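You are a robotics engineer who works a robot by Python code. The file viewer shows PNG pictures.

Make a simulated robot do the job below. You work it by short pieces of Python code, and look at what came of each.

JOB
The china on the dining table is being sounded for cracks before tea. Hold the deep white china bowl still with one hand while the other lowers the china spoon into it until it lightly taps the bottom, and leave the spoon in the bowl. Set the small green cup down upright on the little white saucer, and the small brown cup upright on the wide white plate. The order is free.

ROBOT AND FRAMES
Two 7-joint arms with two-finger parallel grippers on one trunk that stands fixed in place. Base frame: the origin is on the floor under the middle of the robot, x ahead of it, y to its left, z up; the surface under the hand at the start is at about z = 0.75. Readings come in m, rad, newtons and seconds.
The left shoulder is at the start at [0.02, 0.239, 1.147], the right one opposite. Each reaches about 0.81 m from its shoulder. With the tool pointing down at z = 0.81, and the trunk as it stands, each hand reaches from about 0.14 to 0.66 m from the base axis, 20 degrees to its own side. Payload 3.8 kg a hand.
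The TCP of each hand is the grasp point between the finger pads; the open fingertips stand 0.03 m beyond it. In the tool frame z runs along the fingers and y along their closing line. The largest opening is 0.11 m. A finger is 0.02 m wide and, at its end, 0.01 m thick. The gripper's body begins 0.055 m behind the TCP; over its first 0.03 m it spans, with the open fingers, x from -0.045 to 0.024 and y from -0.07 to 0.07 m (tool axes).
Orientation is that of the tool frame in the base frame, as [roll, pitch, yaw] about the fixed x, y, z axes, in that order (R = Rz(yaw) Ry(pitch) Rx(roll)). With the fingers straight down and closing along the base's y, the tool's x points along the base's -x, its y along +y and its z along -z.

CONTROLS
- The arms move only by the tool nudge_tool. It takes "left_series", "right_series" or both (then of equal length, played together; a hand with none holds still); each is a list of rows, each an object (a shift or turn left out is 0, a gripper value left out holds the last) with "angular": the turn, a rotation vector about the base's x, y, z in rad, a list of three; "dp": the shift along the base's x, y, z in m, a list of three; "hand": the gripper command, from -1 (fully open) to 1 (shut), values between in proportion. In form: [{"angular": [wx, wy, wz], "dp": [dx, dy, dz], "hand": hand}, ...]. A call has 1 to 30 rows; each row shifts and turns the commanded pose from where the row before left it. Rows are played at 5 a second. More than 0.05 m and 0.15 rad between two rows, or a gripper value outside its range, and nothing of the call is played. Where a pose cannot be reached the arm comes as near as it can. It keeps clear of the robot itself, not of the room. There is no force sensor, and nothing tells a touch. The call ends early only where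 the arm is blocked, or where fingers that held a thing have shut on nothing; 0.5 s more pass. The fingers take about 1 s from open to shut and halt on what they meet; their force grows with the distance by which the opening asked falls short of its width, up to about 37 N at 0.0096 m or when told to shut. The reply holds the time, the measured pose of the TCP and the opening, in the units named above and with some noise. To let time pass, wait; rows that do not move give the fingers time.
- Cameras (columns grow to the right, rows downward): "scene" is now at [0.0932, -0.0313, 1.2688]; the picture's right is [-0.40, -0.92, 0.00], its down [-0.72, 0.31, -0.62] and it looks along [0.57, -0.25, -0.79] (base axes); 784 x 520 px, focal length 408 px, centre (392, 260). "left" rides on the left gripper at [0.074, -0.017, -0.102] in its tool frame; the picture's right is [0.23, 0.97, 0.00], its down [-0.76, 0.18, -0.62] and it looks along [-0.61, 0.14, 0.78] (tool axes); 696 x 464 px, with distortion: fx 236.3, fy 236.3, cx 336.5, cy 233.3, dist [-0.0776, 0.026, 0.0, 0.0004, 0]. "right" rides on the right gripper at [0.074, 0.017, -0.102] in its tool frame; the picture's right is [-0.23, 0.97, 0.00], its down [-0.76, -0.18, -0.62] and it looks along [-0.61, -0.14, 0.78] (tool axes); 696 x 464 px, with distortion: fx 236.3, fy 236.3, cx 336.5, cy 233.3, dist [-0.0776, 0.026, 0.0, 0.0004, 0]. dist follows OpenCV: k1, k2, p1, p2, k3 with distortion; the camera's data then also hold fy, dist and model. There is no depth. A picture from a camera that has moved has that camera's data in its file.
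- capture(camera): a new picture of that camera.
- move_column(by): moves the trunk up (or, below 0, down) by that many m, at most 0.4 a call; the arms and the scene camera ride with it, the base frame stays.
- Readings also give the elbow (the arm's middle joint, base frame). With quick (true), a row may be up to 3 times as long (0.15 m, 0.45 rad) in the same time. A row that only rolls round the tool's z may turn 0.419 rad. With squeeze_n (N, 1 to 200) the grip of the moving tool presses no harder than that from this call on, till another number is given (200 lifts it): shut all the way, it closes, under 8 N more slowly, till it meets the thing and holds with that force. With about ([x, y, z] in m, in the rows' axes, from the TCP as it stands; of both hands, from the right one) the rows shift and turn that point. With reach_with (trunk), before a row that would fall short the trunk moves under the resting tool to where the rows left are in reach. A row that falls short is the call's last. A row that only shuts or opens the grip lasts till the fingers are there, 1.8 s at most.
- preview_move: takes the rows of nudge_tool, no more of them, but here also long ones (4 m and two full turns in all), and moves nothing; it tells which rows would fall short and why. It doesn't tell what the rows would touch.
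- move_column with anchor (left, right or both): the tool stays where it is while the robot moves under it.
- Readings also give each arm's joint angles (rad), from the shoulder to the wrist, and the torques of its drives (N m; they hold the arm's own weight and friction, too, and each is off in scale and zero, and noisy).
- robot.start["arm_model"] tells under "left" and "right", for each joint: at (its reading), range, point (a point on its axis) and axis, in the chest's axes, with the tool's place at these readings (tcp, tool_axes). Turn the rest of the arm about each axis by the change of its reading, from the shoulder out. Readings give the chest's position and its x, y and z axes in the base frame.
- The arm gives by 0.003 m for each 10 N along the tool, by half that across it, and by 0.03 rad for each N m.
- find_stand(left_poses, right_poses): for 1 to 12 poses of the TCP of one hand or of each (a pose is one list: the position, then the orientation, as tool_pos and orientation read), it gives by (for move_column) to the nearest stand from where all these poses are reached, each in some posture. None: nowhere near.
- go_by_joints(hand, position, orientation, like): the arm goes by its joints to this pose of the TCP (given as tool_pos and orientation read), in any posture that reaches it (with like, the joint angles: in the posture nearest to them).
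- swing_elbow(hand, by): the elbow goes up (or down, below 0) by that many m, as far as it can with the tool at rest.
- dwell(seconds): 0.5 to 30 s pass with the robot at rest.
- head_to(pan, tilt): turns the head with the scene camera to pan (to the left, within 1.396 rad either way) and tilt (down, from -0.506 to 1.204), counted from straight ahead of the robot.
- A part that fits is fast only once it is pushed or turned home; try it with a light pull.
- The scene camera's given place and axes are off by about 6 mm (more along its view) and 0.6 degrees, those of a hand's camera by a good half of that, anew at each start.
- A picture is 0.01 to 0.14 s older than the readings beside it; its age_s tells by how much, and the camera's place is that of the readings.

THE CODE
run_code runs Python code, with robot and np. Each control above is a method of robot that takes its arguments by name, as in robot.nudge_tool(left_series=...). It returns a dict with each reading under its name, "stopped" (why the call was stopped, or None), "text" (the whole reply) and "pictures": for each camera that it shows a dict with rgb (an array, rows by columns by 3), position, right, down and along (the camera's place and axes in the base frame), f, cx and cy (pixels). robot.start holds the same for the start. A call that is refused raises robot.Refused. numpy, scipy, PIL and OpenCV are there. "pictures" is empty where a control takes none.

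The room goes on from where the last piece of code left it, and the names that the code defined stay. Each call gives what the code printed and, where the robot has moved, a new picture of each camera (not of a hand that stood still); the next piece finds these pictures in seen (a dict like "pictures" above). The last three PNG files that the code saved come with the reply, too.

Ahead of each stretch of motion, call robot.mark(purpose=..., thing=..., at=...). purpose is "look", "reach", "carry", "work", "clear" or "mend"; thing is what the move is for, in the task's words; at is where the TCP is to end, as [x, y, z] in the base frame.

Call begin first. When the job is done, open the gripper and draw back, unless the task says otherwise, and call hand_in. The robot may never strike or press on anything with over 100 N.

Request:
begin()

```text
The code runs in /workdir/runs/start0.
time_s: 0.0
left_tool_pos: [0.4866, 0.0079, 1.0546]
left_orientation: [3.141, 0.0, -3.141]
left_grip_width: 0.1099
left_joint angles: [1.826, 0.168, -1.646, 1.299, -1.321, 1.609, -2.014]
left_joint torques: [16.29, 1.1, 7.05, -0.61, -0.04, 0.0, -0.02]
left_elbow: [0.3347, 0.2642, 1.2244]
right_tool_pos: [0.4673, -0.3583, 1.0377]
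right_orientation: [-3.141, 0.0, 3.141]
right_grip_width: 0.11
right_joint angles: [1.293, 0.942, -0.915, 1.623, -1.724, 2.002, -2.55]
right_joint torques: [14.24, 2.26, 5.42, 0.76, 0.06, 0.17, -0.18]
right_elbow: [0.2252, -0.4841, 1.1062]
trunk travel left (down, up): [-0.243, 0.327]
chest position: [0.0005, 0.0003, 1.1461]
chest axes: [[1.0, 0.0, 0.0], [0.0, 1.0, 0.0], [0.0, 0.0, 1.0]]
head pan, tilt: [-0.41, 0.906]
at 0 s; pictures: scene, right, left
```

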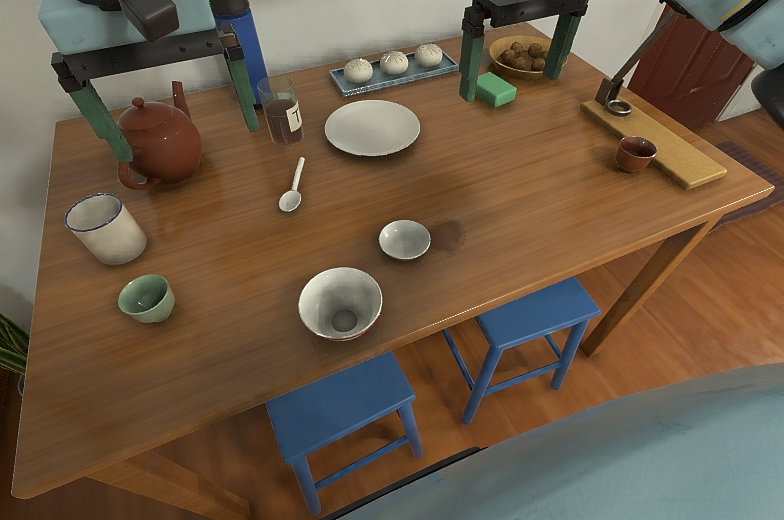

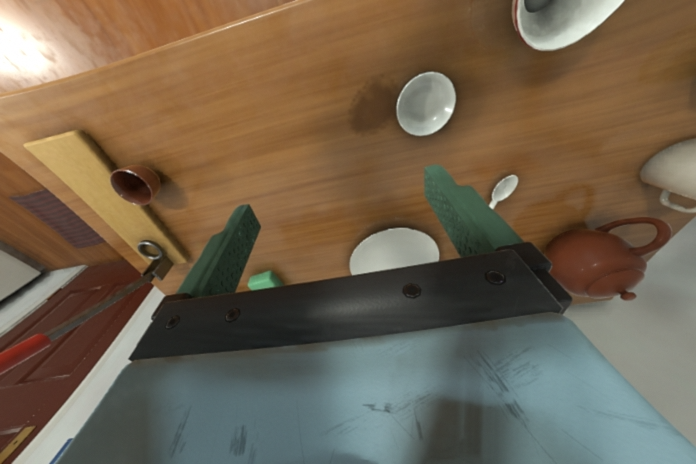

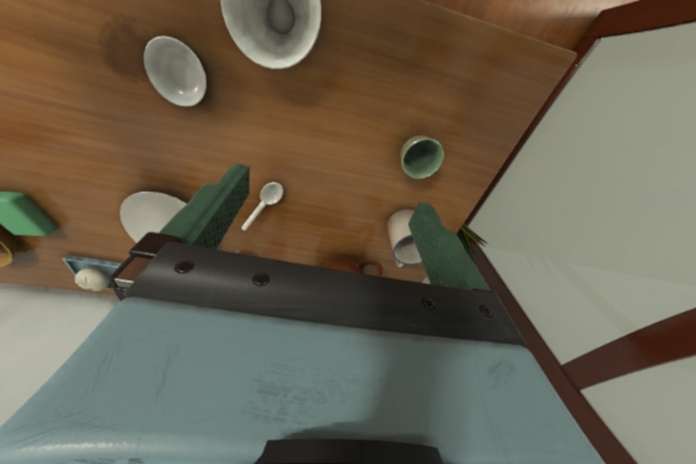

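```python
import cv2, json
from PIL import Image
S=robot.start
for k,v in S.items():
    if k not in('pictures','text'): print(k,v)
for c,p in S['pictures'].items():
    print(c,{k:(v if k!='rgb' else v.shape) for k,v in p.items()})
    Image.fromarray(p['rgb']).save(f'raw_start_{c}.png')
def crop(p,x0,y0,x1,y1,s,name):
    im=Image.fromarray(p['rgb'] if isinstance(p,dict) else p).crop((x0,y0,x1,y1)).resize((int((x1-x0)*s),int((y1-y0)*s)),Image.BICUBIC); im.save(name)
crop(S['pictures']['scene'],0,0,784,520,2,'s2.png')
```

```text
stopped None
time_s 0.0
left_tool_pos [0.4866, 0.0079, 1.0546]
left_orientation [3.141, 0.0, -3.141]
left_grip_width 0.1099
left_joint angles [1.826, 0.168, -1.646, 1.299, -1.321, 1.609, -2.014]
left_joint torques [16.29, 1.1, 7.05, -0.61, -0.04, 0.0, -0.02]
left_elbow [0.3347, 0.2642, 1.2244]
right_tool_pos [0.4673, -0.3583, 1.0377]
right_orientation [-3.141, 0.0, 3.141]
right_grip_width 0.11
right_joint angles [1.293, 0.942, -0.915, 1.623, -1.724, 2.002, -2.55]
right_joint torques [14.24, 2.26, 5.42, 0.76, 0.06, 0.17, -0.18]
right_elbow [0.2252, -0.4841, 1.1062]
trunk travel left (down, up) [-0.243, 0.327]
chest position [0.0005, 0.0003, 1.1461]
chest axes [[1.0, 0.0, 0.0], [0.0, 1.0, 0.0], [0.0, 0.0, 1.0]]
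head pan, tilt [-0.41, 0.906]
arm_model {'left': {'at': [1.82527, 0.16825, -1.64532, 1.29922, -1.32087, 1.6085, -2.01498], 'range': [[-1.15192, 2.96706], [-0.40143, 2.56563], [-2.56563, 2.56563], [0.03491, 2.51327], [-2.86234, 2.86234], [-2.00713, 2.00713], [-3.00197, 3.00197]], 'point': [[0.02, 0.1698, 0.0], [0.02, 0.2388, 0.0], [0.1123, 0.255, 0.024], [0.333, 0.2637, 0.0791], [0.3996, 0.1904, 0.09], [0.4866, 0.0078, 0.0976], [0.4866, 0.0078, 0.0426]], 'axis': [[0.0, -1.0, 0.0], [-0.2517, 0.0, 0.9678], [-0.9541, -0.1675, -0.2481], [0.2389, 0.0734, -0.9683], [-0.4297, 0.9022, -0.0377], [0.9028, 0.43, -0.0001], [0.0002, 0.0, 1.0]], 'slides': [False, False, False, False, False, False, False], 'tcp': [0.4866, 0.0078, -0.0924], 'tool_axes': [[-1.0, -0.0004, 0.0002], [-0.0004, 1.0, 0.0], [-0.0002, 0.0, -1.0]]}, 'right': {'at': [1.29364, 0.94265, -0.91525, 1.62246, -1.72526, 2.00277, -2.54958], 'range': [[-1.15192, 2.96706], [-0.40143, 2.56563], [-2.56563, 2.56563], [0.03491, 2.51327], [-2.86234, 2.86234], [-2.00713, 2.00713], [-3.00197, 3.00197]], 'point': [[0.02, -0.1698, 0.0], [0.02, -0.2388, 0.0], [0.0747, -0.3171, -0.0155], [0.2254, -0.4859, -0.0397], [0.315, -0.4608, -0.0039], [0.4675, -0.3582, 0.0808], [0.4675, -0.3582, 0.0258]], 'axis': [[0.0, -1.0, 0.0], [-0.2736, 0.0, -0.9619], [0.5652, -0.8091, -0.1608], [-0.2576, -0.3582, 0.8974], [0.7535, 0.507, 0.4187], [-0.5581, 0.8298, -0.0004], [0.0002, -0.0003, -1.0]], 'slides': [False, False, False, False, False, False, False], 'tcp': [0.4676, -0.3583, -0.1092], 'tool_axes': [[-1.0, -0.0001, -0.0002], [-0.0001, 1.0, -0.0003], [0.0002, -0.0003, -1.0]]}}
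scene {'position': array([ 0.0932, -0.0313,  1.2688]), 'right': array([-0.3983, -0.9173,  0.    ]), 'down': array([-0.7219,  0.3134, -0.6169]), 'along': array([ 0.5659, -0.2457, -0.787 ]), 'f': 407.7, 'cx': 392.0, 'cy': 260.0, 'age_s': 0.132, 'rgb': (520, 784, 3)}
right {'position': array([ 0.3927, -0.3394,  1.1398]), 'right': array([ 0.227 ,  0.9739, -0.0023]), 'down': array([ 0.7613, -0.176 ,  0.6241]), 'along': array([ 0.6074, -0.1434, -0.7814]), 'f': 236.3, 'cx': 336.5, 'cy': 233.3, 'fy': 236.3, 'dist': array([-0.0776,  0.026 ,  0.    ,  0.0004,  0.    ]), 'model': 'radial', 'age_s': 0.122, 'rgb': (464, 696, 3)}
left {'position': array([ 0.414 , -0.0101,  1.1564]), 'right': array([-2.276e-01,  9.738e-01, -3.000e-04]), 'down': array([0.761 , 0.1781, 0.6238]), 'along': array([ 0.6074,  0.1417, -0.7817]), 'f': 236.3, 'cx': 336.5, 'cy': 233.3, 'fy': 236.3, 'dist': array([-0.0776,  0.026 ,  0.    ,  0.0004,  0.    ]), 'model': 'radial', 'age_s': 0.101, 'rgb': (464, 696, 3)}
at 0 s; pictures: raw_start_right.png, raw_start_left.png, s2.png
```

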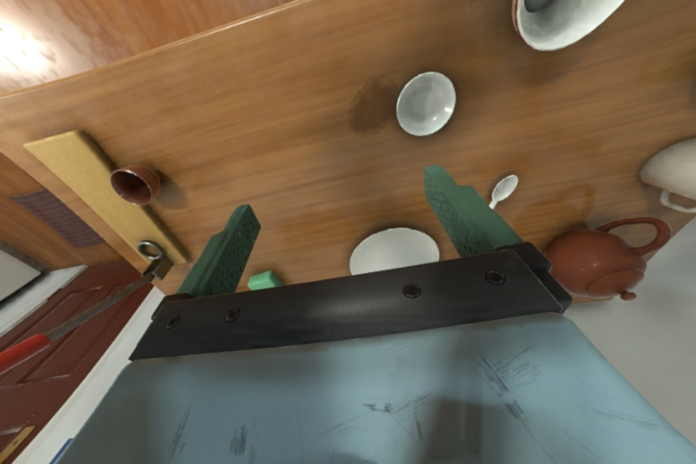

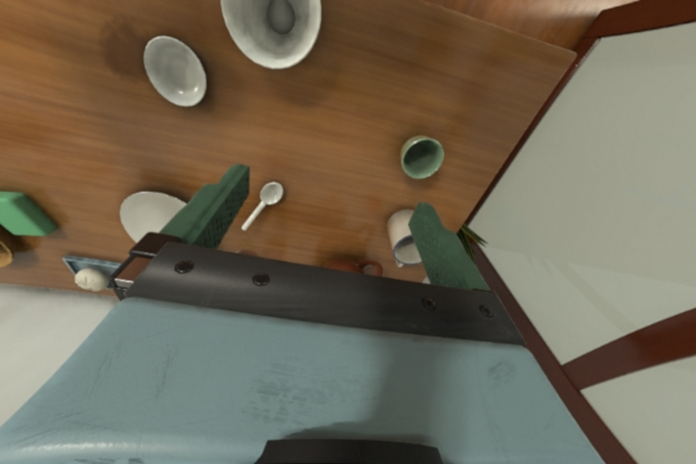

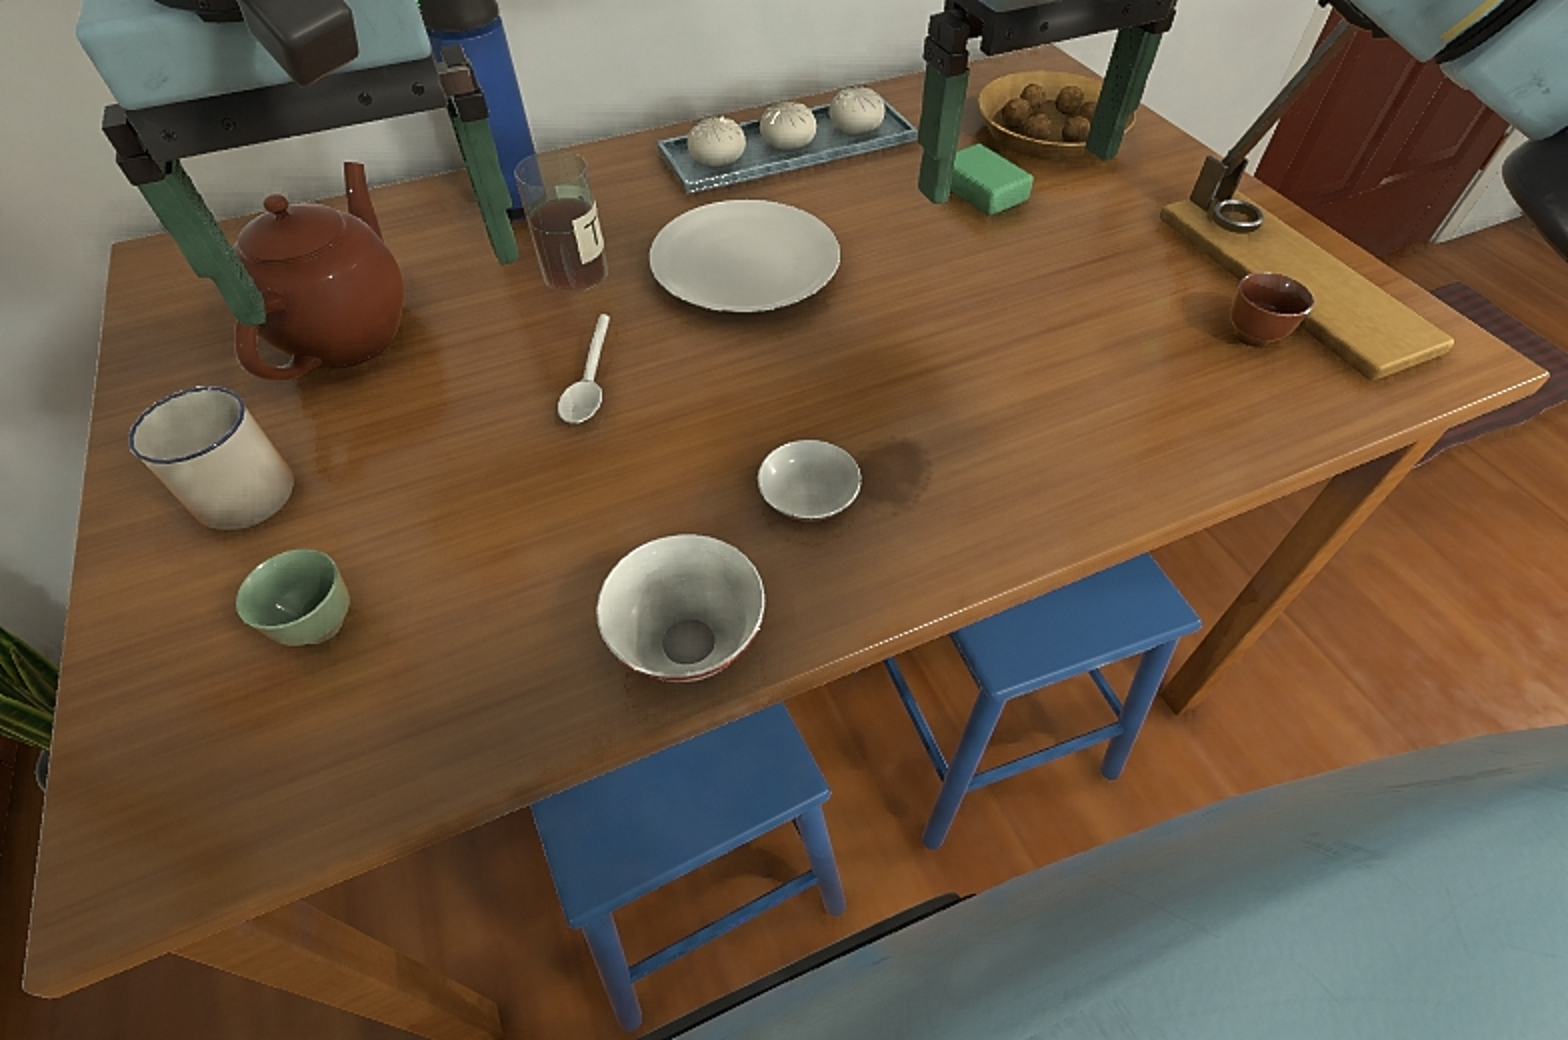

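```python
from scipy.spatial.transform import Rotation as Rot
from scipy.optimize import least_squares
from PIL import ImageDraw
def cap(c,n=4):
    ps=[robot.capture(camera=c)['pictures'][c] for _ in range(n)]
    p=dict(ps[0]); p['rgb']=np.mean([q['rgb'].astype(float) for q in ps],0).round().astype(np.uint8)
    for k in('position','right','down','along'): p[k]=np.mean([q[k] for q in ps],0)
    return p
def K(p): return np.array([[p['f'],0,p['cx']],[0,p.get('fy',p['f']),p['cy']],[0,0,1.]])
def Rm(p):
    M=np.array([p['right'],p['down'],p['along']]).T
    u,s,v=np.linalg.svd(M); return u@v
def ray(p,uv):
    uv=np.array(uv,float).reshape(-1,1,2)
    n=cv2.undistortPointsIter(uv,K(p),np.array(p.get('dist',np.zeros(5)),float),None,None,(3,100,1e-10)).reshape(-1,2)
    d=np.c_[n,np.ones(len(n))]@Rm(p).T
    return d/np.linalg.norm(d,axis=1)[:,None]
def onz(p,uv,z):
    d=ray(p,uv); o=np.array(p['position']); return o+d*((z-o[2])/d[:,2])[:,None]
def proj(p,X):
    X=(np.array(X,float).reshape(-1,3)-p['position'])@Rm(p)
    return cv2.projectPoints(X,np.zeros(3),np.zeros(3),K(p),np.array(p.get('dist',np.zeros(5)),float))[0].reshape(-1,2)
def tri(obs):
    A=np.zeros((3,3));b=np.zeros(3)
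    for p,uv in obs:
        d=ray(p,uv)[0];M=np.eye(3)-np.outer(d,d);A+=M;b+=M@p['position']
    X=np.linalg.solve(A,b); return X,[np.round(proj(p,X)[0]-uv,1) for p,uv in obs]
def zoom(p,box,s,curves=(),grid=10):
    x0,y0,x1,y1=box
    im=Image.fromarray(p['rgb']).crop(box).resize(((x1-x0)*s,(y1-y0)*s),Image.BICUBIC); d=ImageDraw.Draw(im)
    f=lambda u,v:((u-x0+.5)*s,(v-y0+.5)*s)
    for u in range(-(-x0//grid)*grid,x1,grid):
        X=f(u,0)[0]; d.line([X,0,X,6],fill='yellow'); d.text((X+2,6),str(u),fill='yellow')
    for v in range(-(-y0//grid)*grid,y1,grid):
        Y=f(0,v)[1]; d.line([0,Y,6,Y],fill='yellow'); d.text((8,Y-5),str(v),fill='yellow')
    for c in curves:
        uv=proj(p,c)
        for u,v in uv:
            X,Y=f(u,v); d.ellipse([X-1,Y-1,X+1,Y+1],fill='cyan')
    return im
def sheet(ims,name,cols=3):
    w=max(i.width for i in ims);h=max(i.height for i in ims)
    rows=-(-len(ims)//cols); o=Image.new('RGB',(w*min(cols,len(ims)),h*rows))
    for k,i in enumerate(ims): o.paste(i,(k%cols*w,k//cols*h))
    o.save(name)
P0={c:cap(c,6) for c in('scene','left','right')}
sc,L,R=P0['scene'],P0['left'],P0['right']
sheet([zoom(sc,(290,255,390,350),6),zoom(sc,(110,262,185,332),8),zoom(sc,(368,205,443,275),8),zoom(sc,(255,148,330,218),8),zoom(sc,(600,120,675,190),8),zoom(sc,(315,85,430,170),5)],'a.png')
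sheet([zoom(L,(215,0,330,80),5),zoom(L,(385,122,460,192),8),zoom(L,(135,30,215,112),7),zoom(L,(225,170,300,240),8),zoom(L,(110,180,200,250),6)],'b.png')
sheet([zoom(R,(505,0,630,70),5),zoom(R,(100,150,175,220),8),zoom(R,(388,66,463,141),8),zoom(R,(470,160,545,230),8),zoom(R,(340,215,445,290),5)],'c.png')
```

```text
at 0 s; pictures: a.png, b.png, c.png
```

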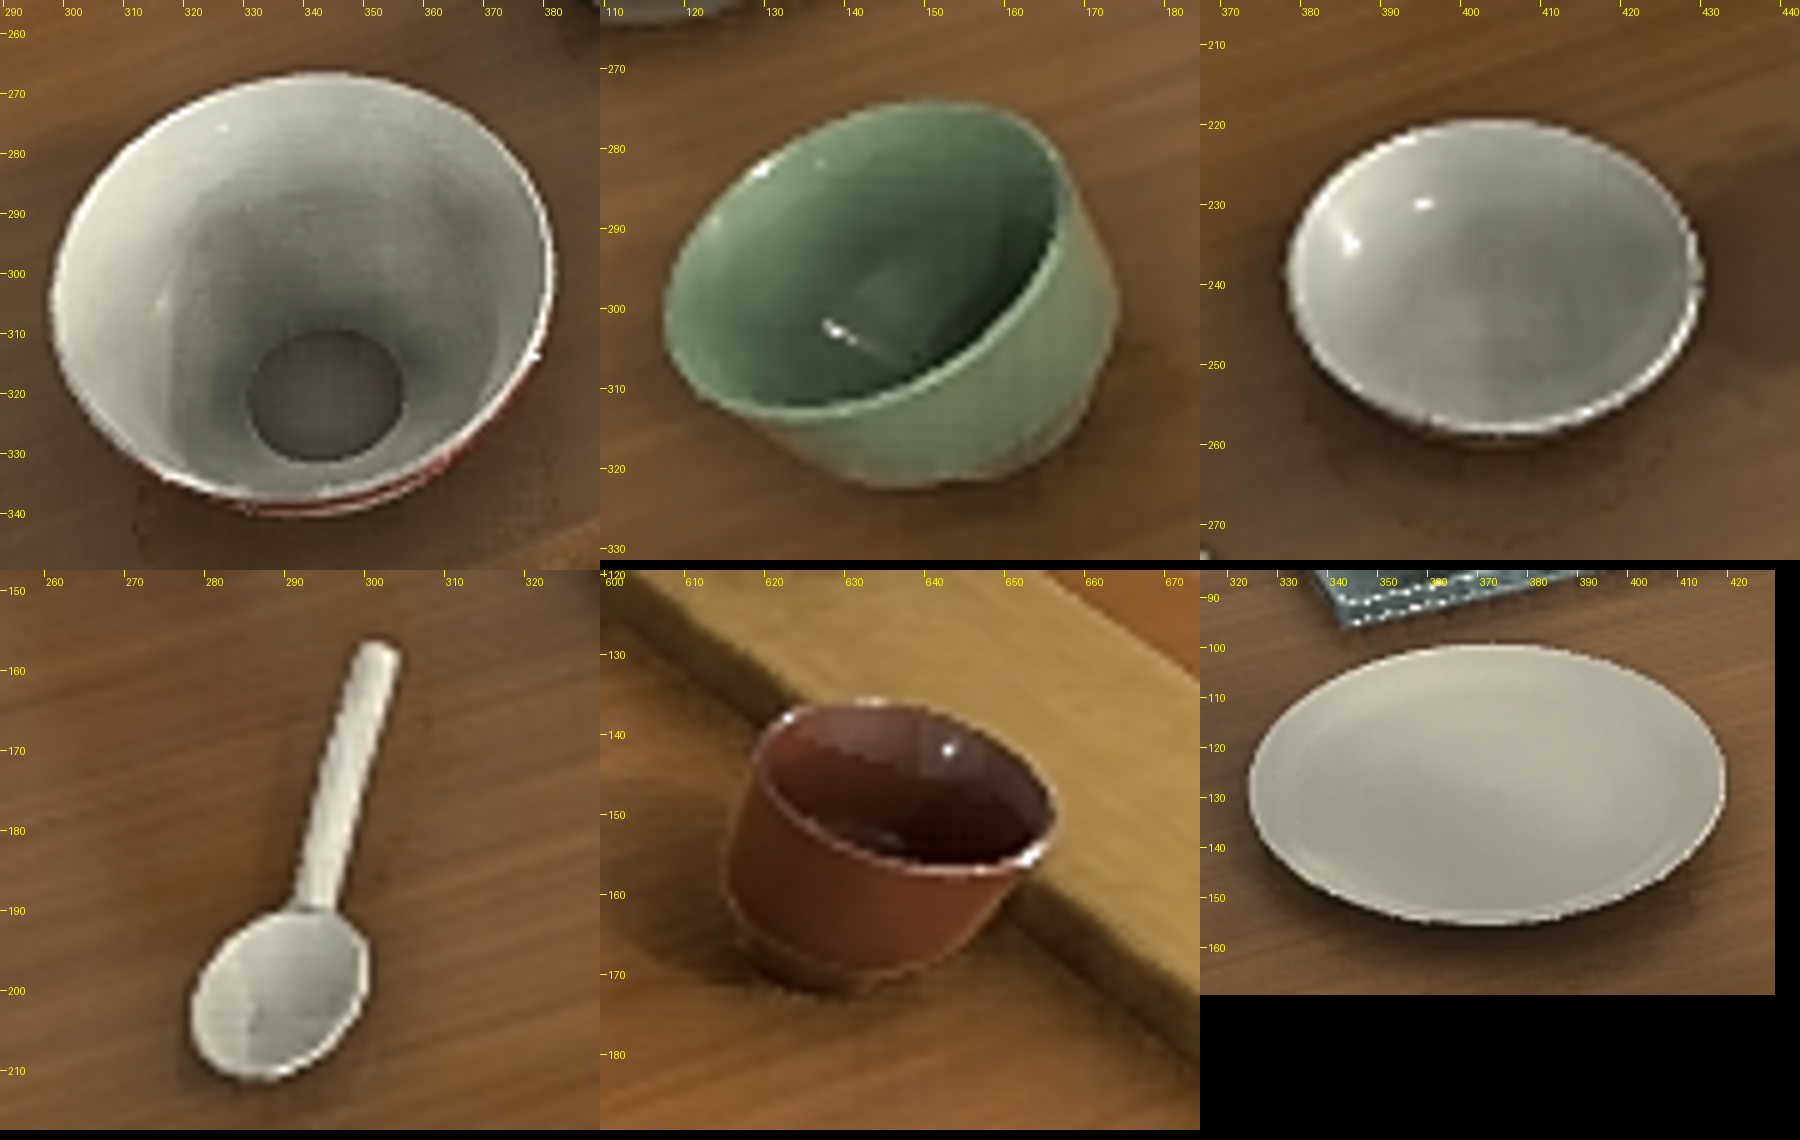

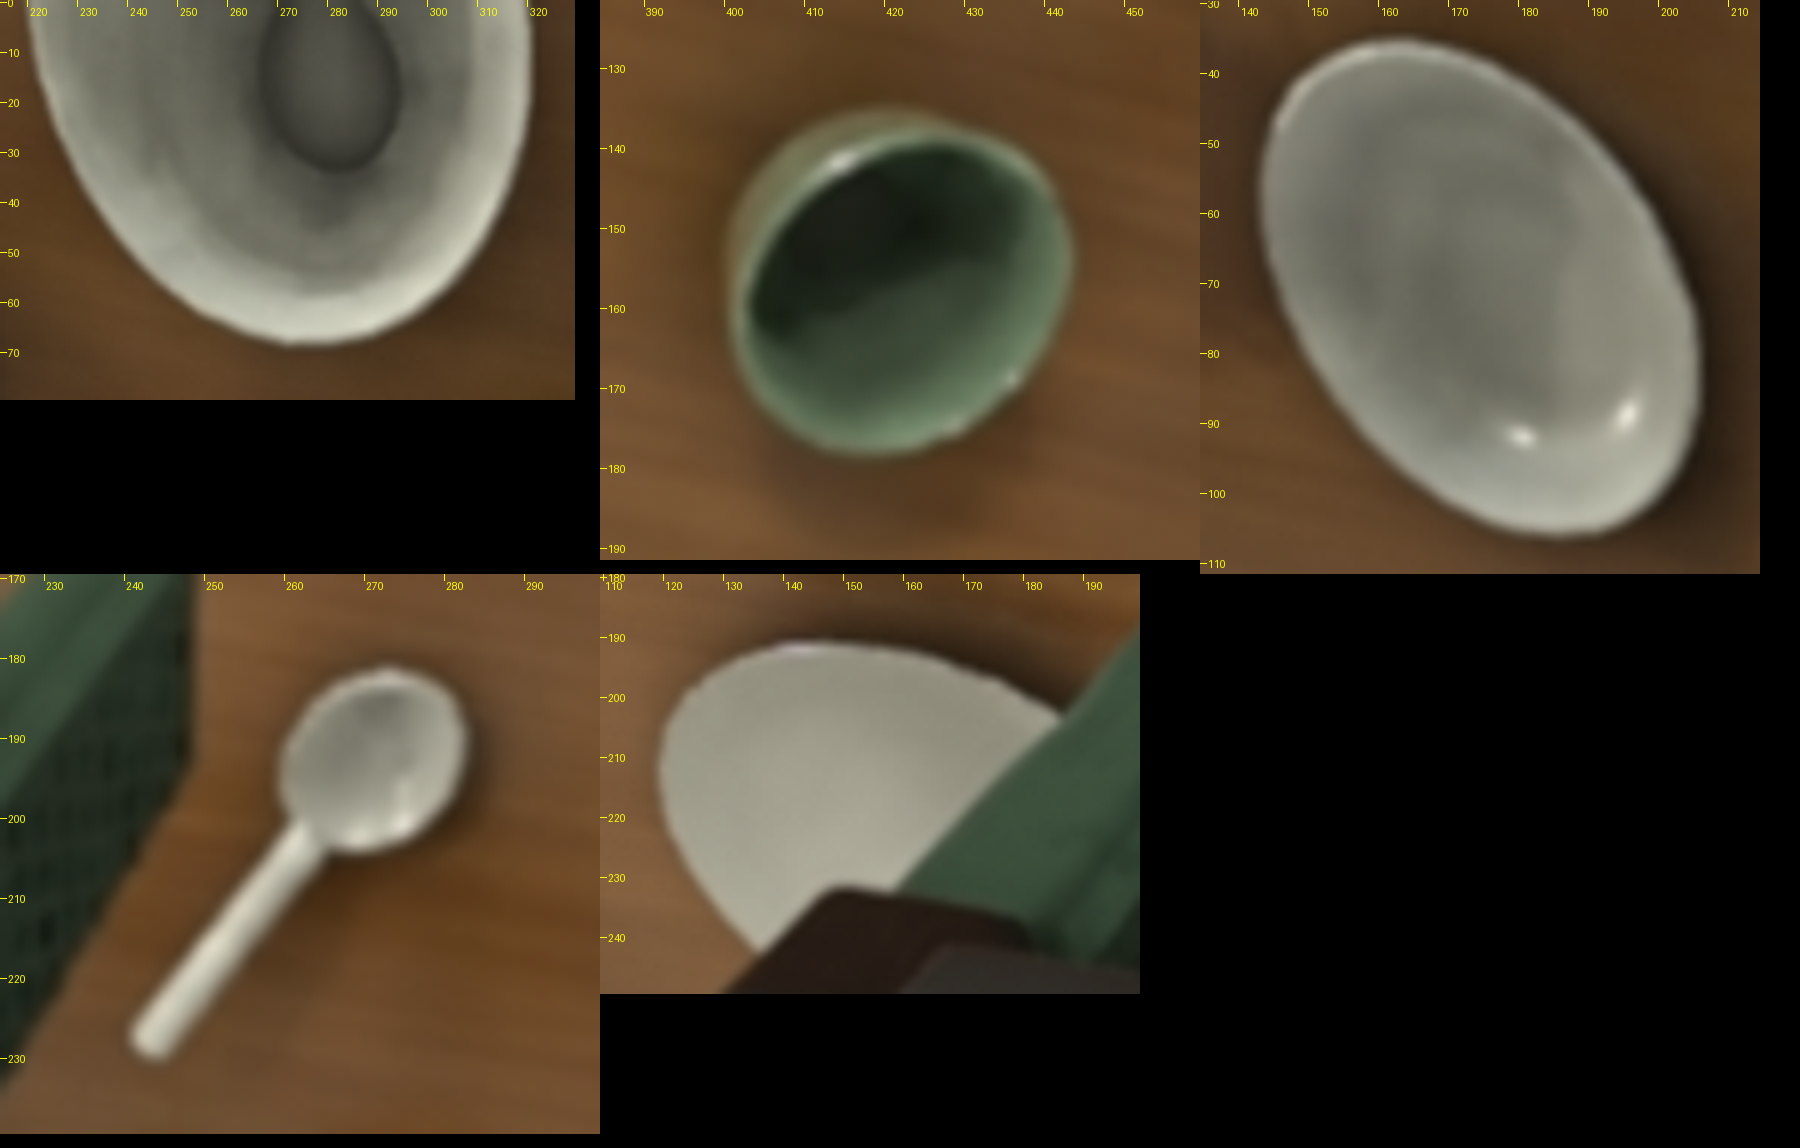

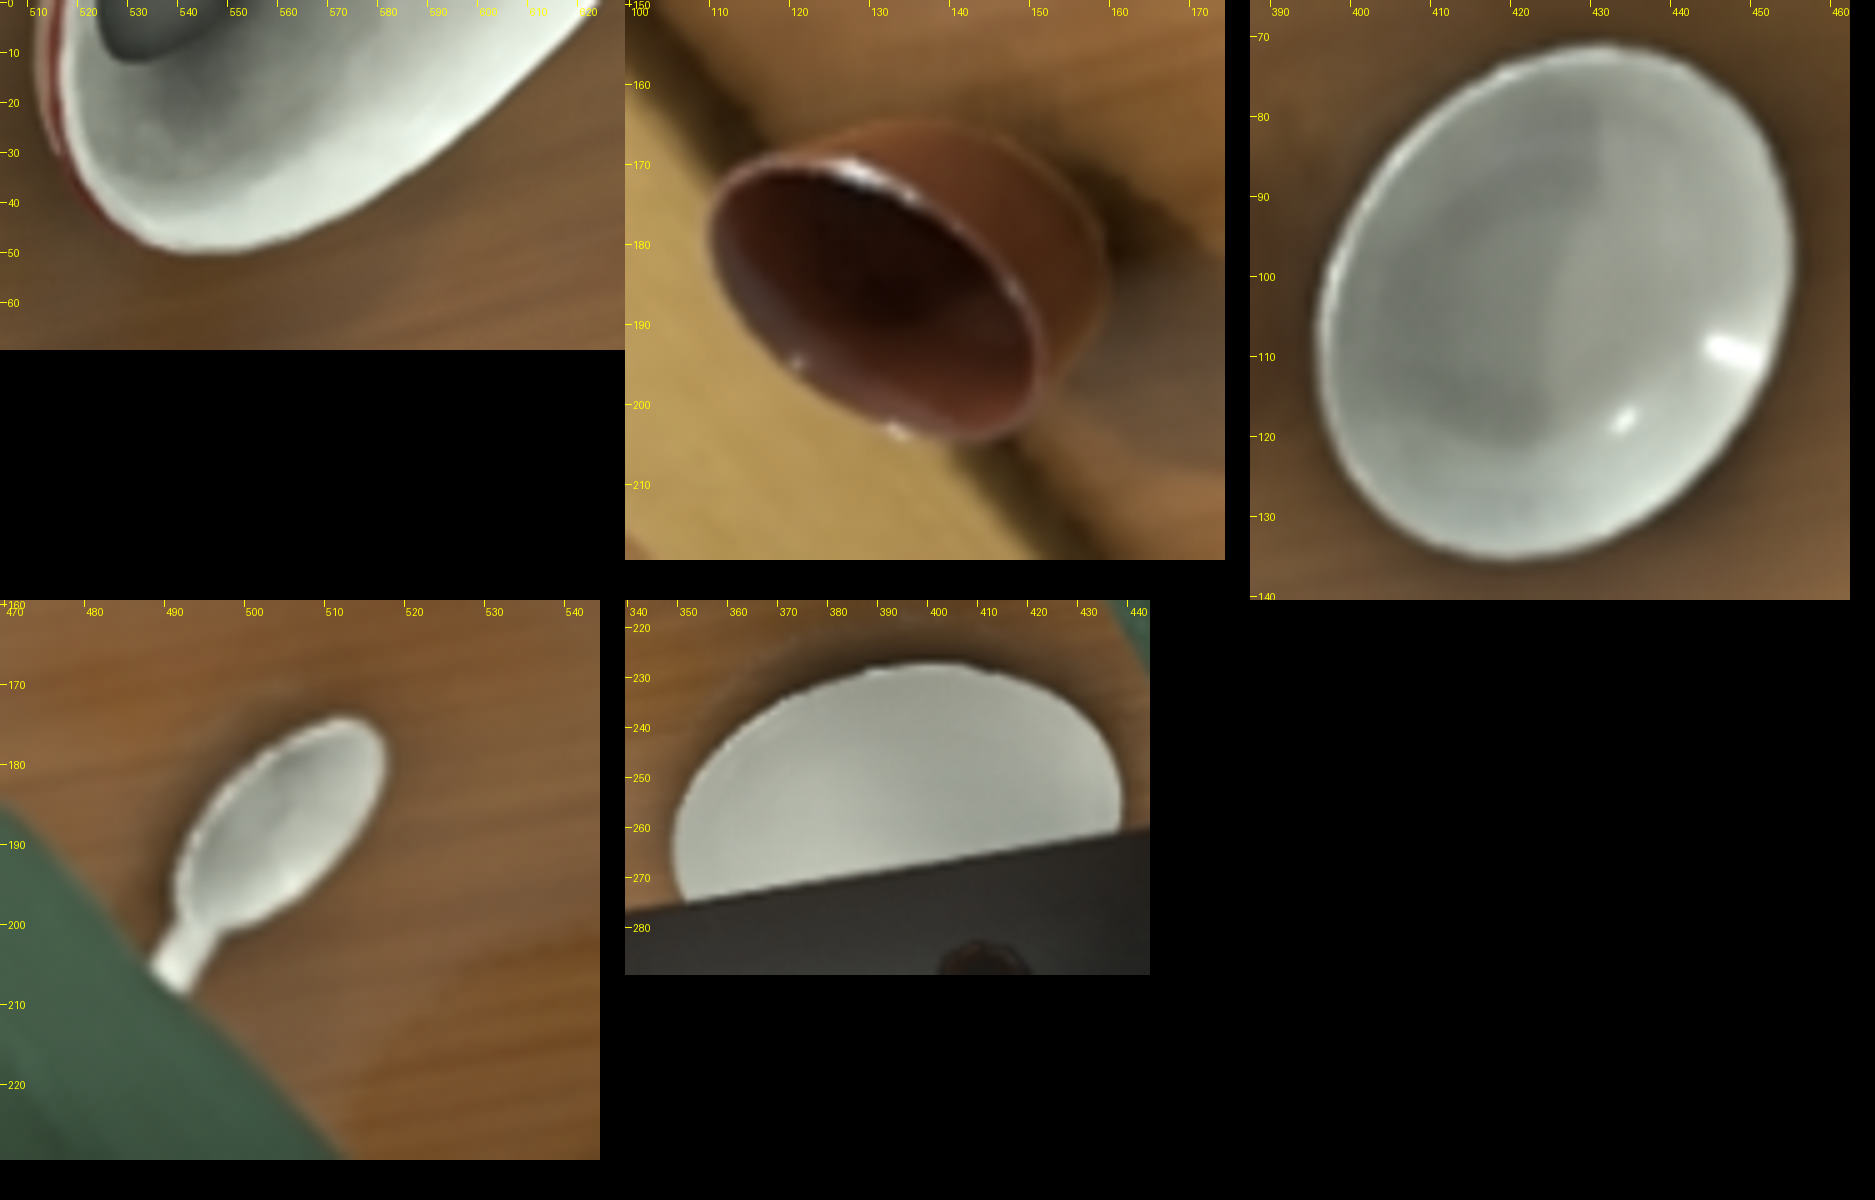

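```python
def sp(pts,off,box,s): return (np.array(pts,float)-off)/s+np.array(box)-.5
obs={}
obs['bowl']=[('scene',sc,sp([(325,71),(200,101),(100,181),(51,300),(85,410),(170,478),(290,501),(400,478),(500,402),(555,275),(520,155),(430,91)],(0,0),(290,255),6)),
 ('left',L,sp([(30,20),(55,130),(110,235),(200,313),(310,346),(420,313),(495,220),(531,90),(531,20)],(0,0),(215,0),5)),
 ('right',R,sp([(65,20),(60,90),(80,180),(140,240),(210,254),(320,225),(430,160),(530,75),(595,10)],(0,0),(505,0),5))]
obs['bowlbot']=[('scene',sc,sp([(325,328),(247,398),(320,463),(404,392),(270,350),(383,350),(380,440),(266,440)],(0,0),(290,255),6)),
 ('left',L,sp([(258,70),(280,140),(335,172),(385,145),(402,90),(385,25),(270,15)],(0,0),(215,0),5)),
 ('right',R,sp([(98,15),(108,52),(135,64),(180,50),(220,25)],(0,0),(505,0),5))]
obs['green']=[('scene',sc,sp([(935,99),(830,123),(740,180),(680,260),(664,320),(700,392),(800,421),(900,400),(990,340),(1055,260),(1068,195),(1030,125)],(600,0),(110,262),8)),
 ('left',L,sp([(940,126),(840,150),(770,215),(735,310),(760,405),(860,457),(960,432),(1040,360),(1074,260),(1035,165)],(600,0),(385,122),8))]
obs['saucer']=[('scene',sc,sp([(1495,119),(1380,146),(1310,205),(1287,275),(1320,360),(1400,418),(1500,437),(1600,415),(1675,355),(1702,275),(1670,195),(1590,138)],(1200,0),(368,205),8)),
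 ('left',L,sp([(1400,39),(1300,85),(1260,190),(1290,340),(1400,475),(1560,536),(1660,490),(1701,370),(1660,220),(1540,90)],(1200,0),(135,30),7)),
 ('right',R,sp([(1605,44),(1480,78),(1370,185),(1316,340),(1360,490),(1505,561),(1650,510),(1755,390),(1794,250),(1740,105)],(1250,0),(388,66),8))]
obs['brown']=[('scene',sc,sp([(860,698),(785,717),(755,760),(790,815),(870,858),(960,875),(1030,862),(1059,815),(1020,757),(945,714)],(600,570),(600,120),8)),
 ('right',R,sp([(790,152),(725,180),(704,235),(740,315),(810,385),(900,435),(975,443),(1030,410),(1046,350),(1015,280),(940,205),(860,163)],(625,0),(100,150),8))]
obs['plate']=[('scene',sc,sp([(1490,644),(1350,668),(1270,730),(1249,785),(1290,865),(1390,915),(1490,926),(1620,900),(1705,840),(1726,780),(1690,710),(1600,660)],(1200,570),(315,85),5)),
 ('left',L,sp([(755,950),(690,860),(658,765),(700,680),(810,641),(920,654),(1050,710)],(600,574),(110,180),6)),
 ('right',R,sp([(683,895),(673,840),(720,750),(820,685),(935,662),(1040,688),(1105,745),(1122,810)],(625,600),(340,215),5))]
def circ(c,n=60):
    t=np.linspace(0,2*np.pi,n,endpoint=False); return np.c_[c[0]+c[3]*np.cos(t),c[1]+c[3]*np.sin(t),np.full(n,c[2])]
def cres(c,p,uv):
    X=onz(p,uv,c[2]); d=X[:,:2]-c[:2]; a=np.arctan2(d[:,1],d[:,0])
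    f=lambda a:proj(p,np.c_[c[0]+c[3]*np.cos(a),c[1]+c[3]*np.sin(a),np.full(len(a),c[2])])
    q=f(a); t=f(a+.01)-q; t/=np.linalg.norm(t,axis=1)[:,None]
    e=uv-q; return e[:,0]*t[:,1]-e[:,1]*t[:,0]
C={}
for k,o in obs.items():
    X=onz(o[0][1],o[0][2],.78); m=X.mean(0); c0=np.r_[m,np.linalg.norm(X-m,axis=1).mean()]
    r=least_squares(lambda c:np.concatenate([cres(c,p,uv) for _,p,uv in o]),c0,x_scale=.01)
    C[k]=r.x; print(k,r.x.round(4),np.sqrt(np.mean(r.fun**2)).round(2))
def corr(p,e):
    q=dict(p); M=Rm(p); q['position']=np.array(p['position'])+M@e[:3]; M=M@Rot.from_rotvec(e[3:]).as_matrix()
    q['right'],q['down'],q['along']=M.T; return q
pts={'hend':[('scene',sc,sp([(381,648)],(0,570),(255,148),8)[0]),('left',L,sp([(146,1048)],(0,574),(225,170),8)[0])],
 'neck':[('scene',sc,sp([(315,908)],(0,570),(255,148),8)[0]),('left',L,sp([(312,833)],(0,574),(225,170),8)[0]),('right',R,sp([(200,922)],(0,600),(470,160),8)[0])]}
cams=['scene','left','right']
sig={'scene':np.r_[.004,.004,.007,[.007]*3],'left':np.r_[.002,.002,.004,[.004]*3],'right':np.r_[.002,.002,.004,[.004]*3]}
E={c:np.zeros(6) for c in cams}; PT={}
def BA(spx=.5):
    global E
    ks=list(obs); ps=list(pts)
    x0=np.concatenate([E[c] for c in cams]+[C[k] for k in ks]+[tri([(p,uv) for _,p,uv in pts[k]])[0] for k in ps])
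    def fun(x):
        e={c:x[6*i:6*i+6] for i,c in enumerate(cams)}; r=[e[c]/sig[c] for c in cams]; cache={}
        def cp(c,p):
            if id(p) not in cache: cache[id(p)]=corr(p,e[c])
            return cache[id(p)]
        for i,k in enumerate(ks):
            for c,p,uv in obs[k]: r.append(cres(x[18+4*i:22+4*i],cp(c,p),uv)/spx*min(1,np.sqrt(12/len(uv))))
        b=18+4*len(ks)
        for i,k in enumerate(ps):
            for c,p,uv in pts[k]: r.append((proj(cp(c,p),x[b+3*i:b+3*i+3])[0]-uv)/.7)
        return np.concatenate(r)
    r=least_squares(fun,x0,x_scale=.01); x=r.x; sd=np.sqrt(np.diag(np.linalg.inv(r.jac.T@r.jac)))
    for i,c in enumerate(cams): E[c]=x[6*i:6*i+6]; print(c,E[c].round(4))
    for i,k in enumerate(ks): C[k]=x[18+4*i:22+4*i]; print(k,C[k].round(4),sd[18+4*i:22+4*i].round(4))
    b=18+4*len(ks)
    for i,k in enumerate(ps): PT[k]=x[b+3*i:b+3*i+3]; print(k,PT[k].round(4),sd[b+3*i:b+3*i+3].round(4))
    print('rms',np.sqrt(np.mean(r.fun**2)))
BA()
sheet([zoom(sc,(0,460,60,520),8),zoom(L,(545,25,605,85),8),zoom(sc,(670,150,745,210),8),zoom(R,(15,115,90,175),8),zoom(sc,(465,60,530,120),8),zoom(L,(0,185,70,245),8)],'a.png')
```

```text
bowl [ 0.3909 -0.0889  0.805   0.0559] 1.68
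bowlbot [ 0.391  -0.0883  0.7519  0.0185] 1.54
green [0.5177 0.1583 0.7944 0.0336] 1.76
saucer [ 0.4856 -0.2278  0.7652  0.0426] 1.55
brown [ 0.4829 -0.6969  0.8114  0.0324] 1.89
plate [ 0.8061 -0.2984  0.7607  0.1032] 1.33
scene [ 0.0034 -0.003   0.0024 -0.0056  0.0047  0.0066]
left [ 0.0016 -0.0012 -0.0026 -0.0008 -0.0054  0.0022]
right [ 0.0001  0.001   0.0036  0.0025  0.0041 -0.0026]
bowl [ 0.3898 -0.0909  0.8054  0.056 ] [0.0021 0.0017 0.0042 0.0005]
bowlbot [ 0.3899 -0.0905  0.7517  0.0187] [0.0022 0.0017 0.0047 0.0002]
green [0.5147 0.1521 0.7981 0.0329] [0.0028 0.0034 0.0046 0.0004]
saucer [ 0.4835 -0.2298  0.7664  0.0423] [0.0025 0.0017 0.0045 0.0004]
brown [ 0.4887 -0.7125  0.7968  0.0331] [0.0031 0.0062 0.0053 0.0005]
plate [ 0.7942 -0.3001  0.7662  0.0997] [0.0048 0.0023 0.0048 0.001 ]
hend [ 0.7444 -0.1353  0.7721] [0.0076 0.0026 0.0073]
neck [ 0.6768 -0.0976  0.7592] [0.0041 0.002  0.005 ]
rms 0.654347581119476
at 0 s; pictures: a.png
```

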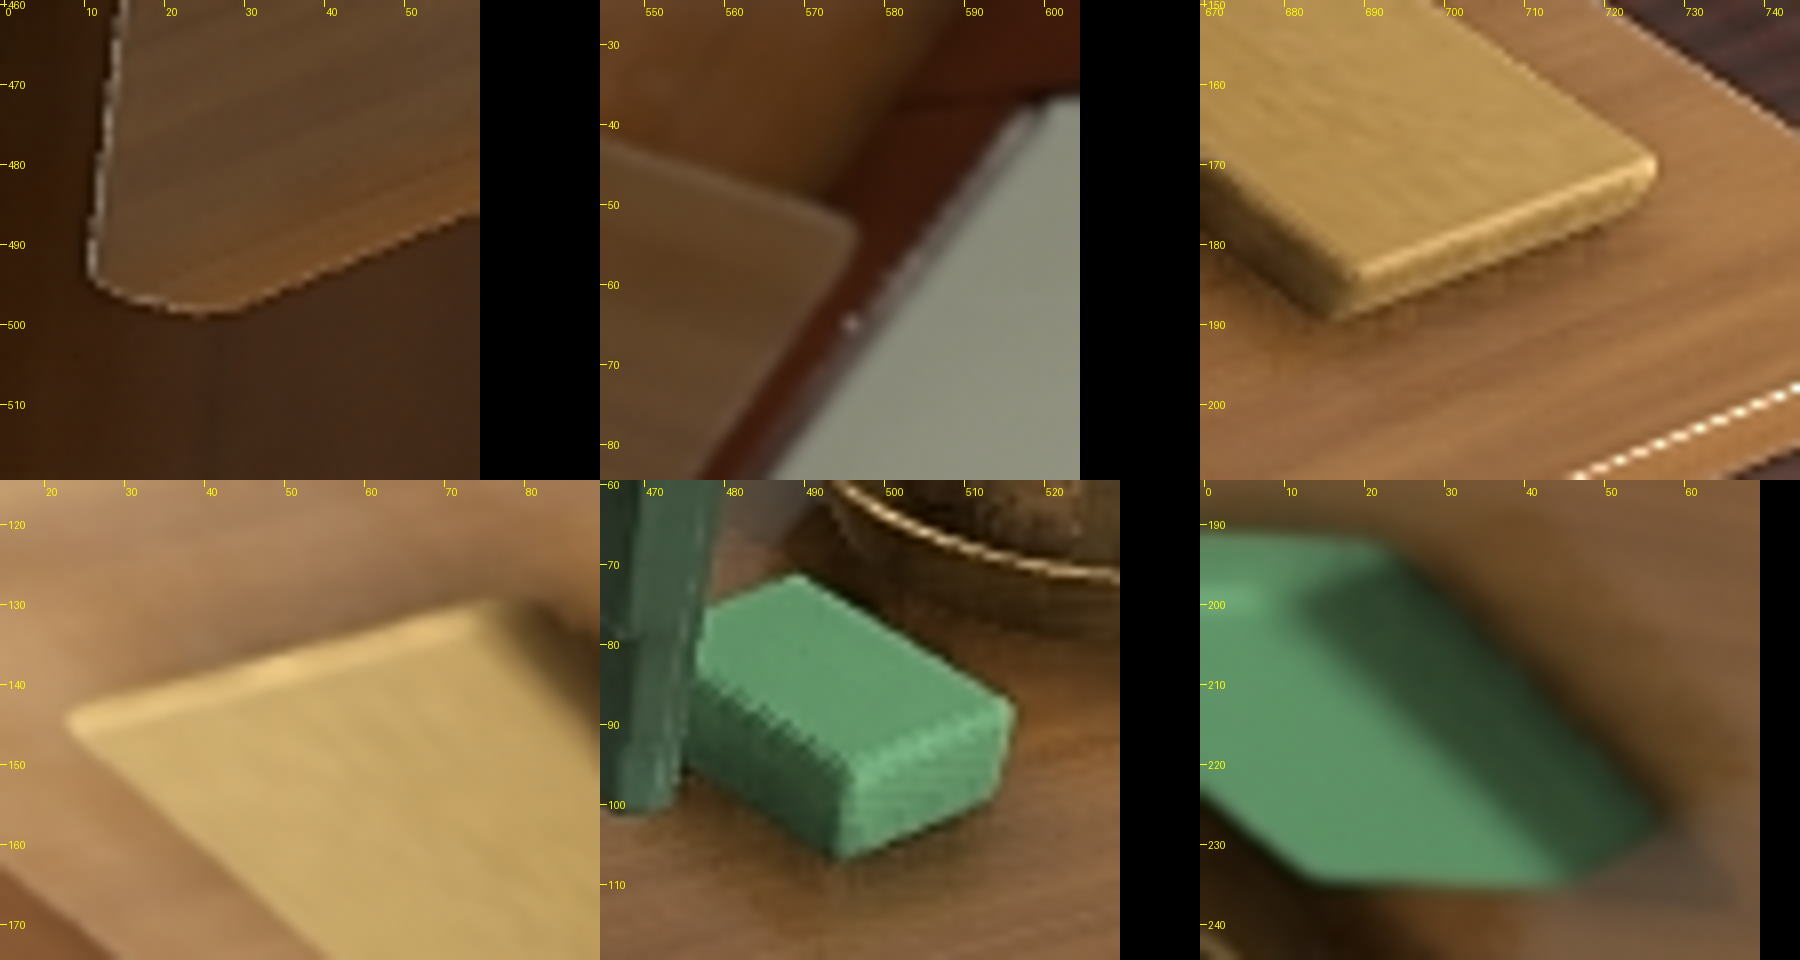

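```python
A=np.array
pts.update({'tcorner':[('scene',sc,A([11.5,494])),('left',L,A([576,53.]))],
 'bb':[('scene',sc,A([686,189.3])),('right',R,A([77,129.5]))],'bt':[('scene',sc,A([689,184.])),('right',R,A([73,133.]))],
 'bt2':[('scene',sc,A([725.5,170])),('right',R,A([23.5,144.5]))],
 'soapb':[('scene',sc,A([495,107.])),('left',L,A([22,192.]))],'soapt':[('scene',sc,A([496,96.])),('left',L,A([9,200.]))]})
BA()
AM=S['arm_model']
def fk(h,q,cz=1.1465):
    m=AM[h]; Rr=np.eye(3); t=np.zeros(3); P=[]
    for i in range(7):
        p=A(m['point'][i]); a=A(m['axis'][i]); a=a/np.linalg.norm(a); P.append(Rr@p+t)
        Ri=Rot.from_rotvec(a*(q[i]-m['at'][i])).as_matrix(); t=Rr@(p-Ri@p)+t; Rr=Rr@Ri
    o=A([0,0,cz]); return Rr@A(m['tcp'])+t+o, Rr@A(m['tool_axes']).T, A(P)+o
for h in('left','right'):
    q=A(AM[h]['at']); q[6]=0; p,M,P=fk(h,q); print(h,'j7=0 tool x',M[:,0].round(2))
    for e in(.035,.2,.3,.4,.5,.6):
        q[3]=e; P=fk(h,q)[2]; print(e,np.linalg.norm(P[5]-P[1]).round(4),end='; ')
    print()
def ori(az,tilt,top=True,side=0):
    az,tilt,side=np.radians([az,tilt,side]); hdir=A([np.cos(az),np.sin(az),0]); z=hdir*np.sin(tilt)+A([0,0,-np.cos(tilt)])
    x=hdir*np.cos(tilt)+A([0,0,np.sin(tilt)]); x=x if top else -x
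    M=np.c_[x,np.cross(z,x),z]; return Rot.from_rotvec(hdir*side).as_matrix()@M
rpy=lambda M:Rot.from_matrix(M).as_euler('xyz').tolist()
pose=lambda p,M:[float(v) for v in p]+rpy(M)
for tl in(55,60,65,70):
    M=ori(-4,tl); print('plate',tl,robot.find_stand(right_poses=[pose(A([.79,-.3,.79])-.012*M[:,2],M)])['text'])
scc=corr(sc,E['scene'])
for n,uv in dict(glass=(287,135),mug=(121,243),teapot=(168,165),edge1=(270,395),edge2=(560,280),bottle=(255,105),ring=(618,112),board=(581,110)).items(): print(n,onz(scc,uv,.748).round(3))
```

```text
scene [ 0.0029 -0.0037  0.0027 -0.006   0.0053  0.0046]
left [ 0.0016 -0.0008 -0.0027 -0.0004 -0.0052  0.0017]
right [-0.0001  0.0004  0.0036  0.001   0.0052 -0.0015]
bowl [ 0.39   -0.091   0.8058  0.056 ] [0.0021 0.0017 0.0041 0.0005]
bowlbot [ 0.39   -0.0906  0.7522  0.0188] [0.0022 0.0017 0.0046 0.0002]
green [0.515  0.1522 0.7976 0.0329] [0.0028 0.0034 0.0045 0.0004]
saucer [ 0.4837 -0.2297  0.767   0.0423] [0.0025 0.0017 0.0044 0.0004]
brown [ 0.4875 -0.7078  0.8004  0.0327] [0.003  0.0058 0.005  0.0004]
plate [ 0.7944 -0.2998  0.7665  0.0997] [0.0048 0.0023 0.0047 0.001 ]
hend [ 0.7447 -0.1351  0.772 ] [0.0076 0.0026 0.0073]
neck [ 0.6768 -0.0974  0.7595] [0.0041 0.002  0.005 ]
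tcorner [0.3339 0.3232 0.7474] [0.0025 0.005  0.005 ]
bb [ 0.3922 -0.7634  0.755 ] [0.0028 0.007  0.0058]
bt [ 0.3952 -0.7656  0.7638] [0.0028 0.007  0.0058]
bt2 [ 0.3937 -0.8535  0.7673] [0.0029 0.008  0.0057]
soapb [ 0.7717 -0.5913  0.7483] [0.0063 0.0067 0.0063]
soapt [ 0.7777 -0.5923  0.7716] [0.0062 0.0066 0.006 ]
rms 0.6658523574547999
left j7=0 tool x [ 0.43 -0.9  -0.  ]
0.035 0.621; 0.2 0.6228; 0.3 0.6219; 0.4 0.6194; 0.5 0.6154; 0.6 0.6098; 
right j7=0 tool x [ 0.83  0.56 -0.  ]
0.035 0.621; 0.2 0.6228; 0.3 0.6219; 0.4 0.6194; 0.5 0.6154; 0.6 0.6098; 
plate 55 by: None
plate 60 by: None
plate 65 by: None
plate 70 by: -0.2
glass [[ 0.861 -0.132  0.748]]
mug [[0.68  0.199 0.748]]
teapot [[0.859 0.108 0.748]]
edge1 [[0.327 0.033 0.748]]
edge2 [[ 0.323 -0.423  0.748]]
bottle [[ 1.002 -0.094  0.748]]
ring [[ 0.645 -0.835  0.748]]
board [[ 0.685 -0.764  0.748]]
at 0 s; pictures: scene
```

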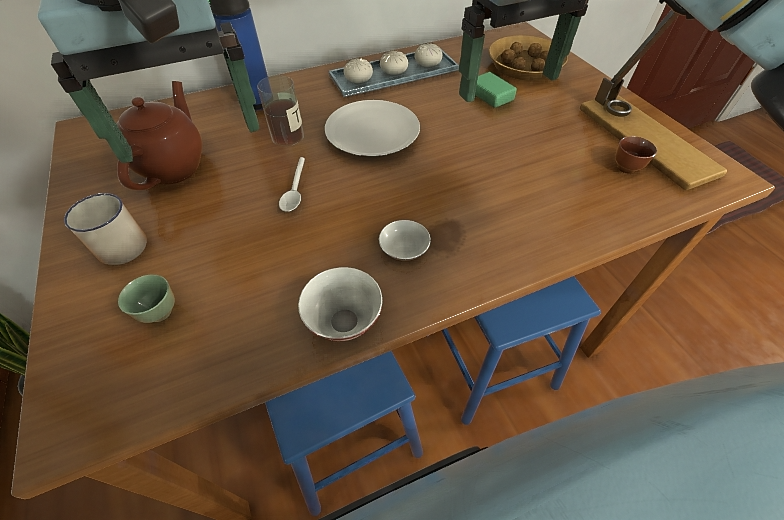

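```python
def sw(h,p,M,cz): return np.linalg.norm(A(p)-.19*M[:,2]-A([.02,.2388*(1 if h=='left' else -1),cz]))
def fs(h,p,M):
    r=robot.find_stand(**{h+'_poses':[pose(p,M)]}); by=r['by']
    return by,(round(sw(h,p,M,1.1465+by),4) if by is not None else round(min(sw(h,p,M,z) for z in np.arange(.905,1.1,.005)),4))
for tl in(50,55,60,65):
    for x in(.75,.76,.77,.78):
        print('plate',tl,x,fs('right',[x,-.297,.792],ori(-4,tl)))
for tl in(25,30,35,40,45):
    M=ori(-29,tl); print('spoon',tl,fs('right',A([.712,-.117,.764])-.022*M[:,2],M))
for tl in(15,20,25,30,35):
    M=ori(-45,tl); print('saucer',tl,fs('left',A([.484,-.23,.785])-.012*M[:,2],M))
r=robot.preview_move(right_series=[dict(dp=[0,-.1,0],angular=[0,0,-2.])])
print(r['text']); print(r.keys())
```

```text
plate 50 0.75 (-0.2, np.float64(0.5877))
plate 50 0.76 (None, np.float64(0.5967))
plate 50 0.77 (None, np.float64(0.6067))
plate 50 0.78 (None, np.float64(0.6167))
plate 55 0.75 (-0.2, np.float64(0.5785))
plate 55 0.76 (-0.2, np.float64(0.5884))
plate 55 0.77 (None, np.float64(0.5966))
plate 55 0.78 (None, np.float64(0.6066))
plate 60 0.75 (-0.2, np.float64(0.5709))
plate 60 0.76 (-0.2, np.float64(0.5808))
plate 60 0.77 (-0.2, np.float64(0.5907))
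plate 60 0.78 (None, np.float64(0.598))
plate 65 0.75 (-0.2, np.float64(0.565))
plate 65 0.76 (-0.2, np.float64(0.5749))
plate 65 0.77 (-0.2, np.float64(0.5848))
plate 65 0.78 (None, np.float64(0.5909))
spoon 25 (None, np.float64(0.6355))
spoon 30 (None, np.float64(0.6238))
spoon 35 (None, np.float64(0.6129))
spoon 40 (None, np.float64(0.6028))
spoon 45 (None, np.float64(0.5936))
saucer 15 (None, np.float64(0.6073))
saucer 20 (-0.2, np.float64(0.5912))
saucer 25 (-0.1, np.float64(0.5796))
saucer 30 (-0.2, np.float64(0.5588))
saucer 35 (-0.2, np.float64(0.5438))
every row is in reach
dict_keys(['stopped', 'text', 'every row is in reach', 'pictures'])
at 0 s; pictures: scene
```

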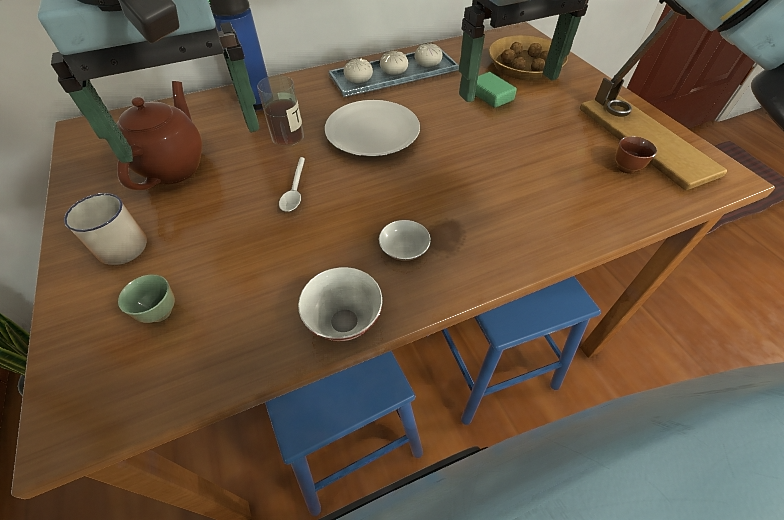

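```python
ST=dict(S)
def cur(h): return A(ST[h+'_tool_pos'],float),Rot.from_euler('xyz',ST[h+'_orientation']).as_matrix()
def longrows(h,wps):
    p,M=cur(h); rows=[]
    for q,N in wps:
        rows.append(dict(dp=(A(q)-p).tolist(),angular=Rot.from_matrix(N@M.T).as_rotvec().tolist())); p,M=A(q),N
    return rows
def pv(h,wps): return robot.preview_move(**{h+'_series':longrows(h,wps)})['text']
up=A([0,0,.22])
for x in(.77,.78,.79,.80,.81):
    M=ori(-4,60); p=A([x,-.297,.792])+up
    print(x,sw('right',p,M,1.1465).round(4),pv('right',[([.47,-.45,1.06],ori(70,0)),([.47,-.62,1.06],ori(-35,60)),([.7,-.3,1.06],M),(p,M)]))
for tl in(25,30,35,40,45):
    M=ori(-29,tl); p=A([.712,-.117,.764])-.022*M[:,2]+up
    print('spoon',tl,sw('right',p,M,1.1465).round(4),pv('right',[([.47,-.35,1.06],ori(70,0)),([.6,-.15,1.06],M),(p,M)]))
```

```text
0.77 0.589 every row is in reach
0.78 0.599 every row is in reach
0.79 0.6089 every row is in reach
0.8 0.6189 every row is in reach
0.81 0.6288 right hand would fall short: row 4 (row 4: the arm is stretched; short by 0.004 m and 0.0 rad; no clear posture reaches the last pose from here; with reach_with the robot looks for a place from which the rows are in reach)
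spoon 25 0.6362 right hand would fall short: row 3 (row 3: the arm is stretched; short by 0.015 m and 0.0 rad; no clear posture reaches the last pose from here; it does with the tool turned by [0.122, -0.489, 0.157] rad about the base axes; with reach_with the robot looks for a place from which the rows are in reach)
spoon 30 0.6242 every row is in reach
spoon 35 0.613 every row is in reach
spoon 40 0.6028 every row is in reach
spoon 45 0.5938 right hand would fall short: row 3 (row 3: the arm would meet the other arm; short by 0.106 m and 0.0 rad; another posture of the arm reaches the last pose; with reach_with the robot looks for a place from which the rows are in reach)
at 0 s; pictures: scene
```

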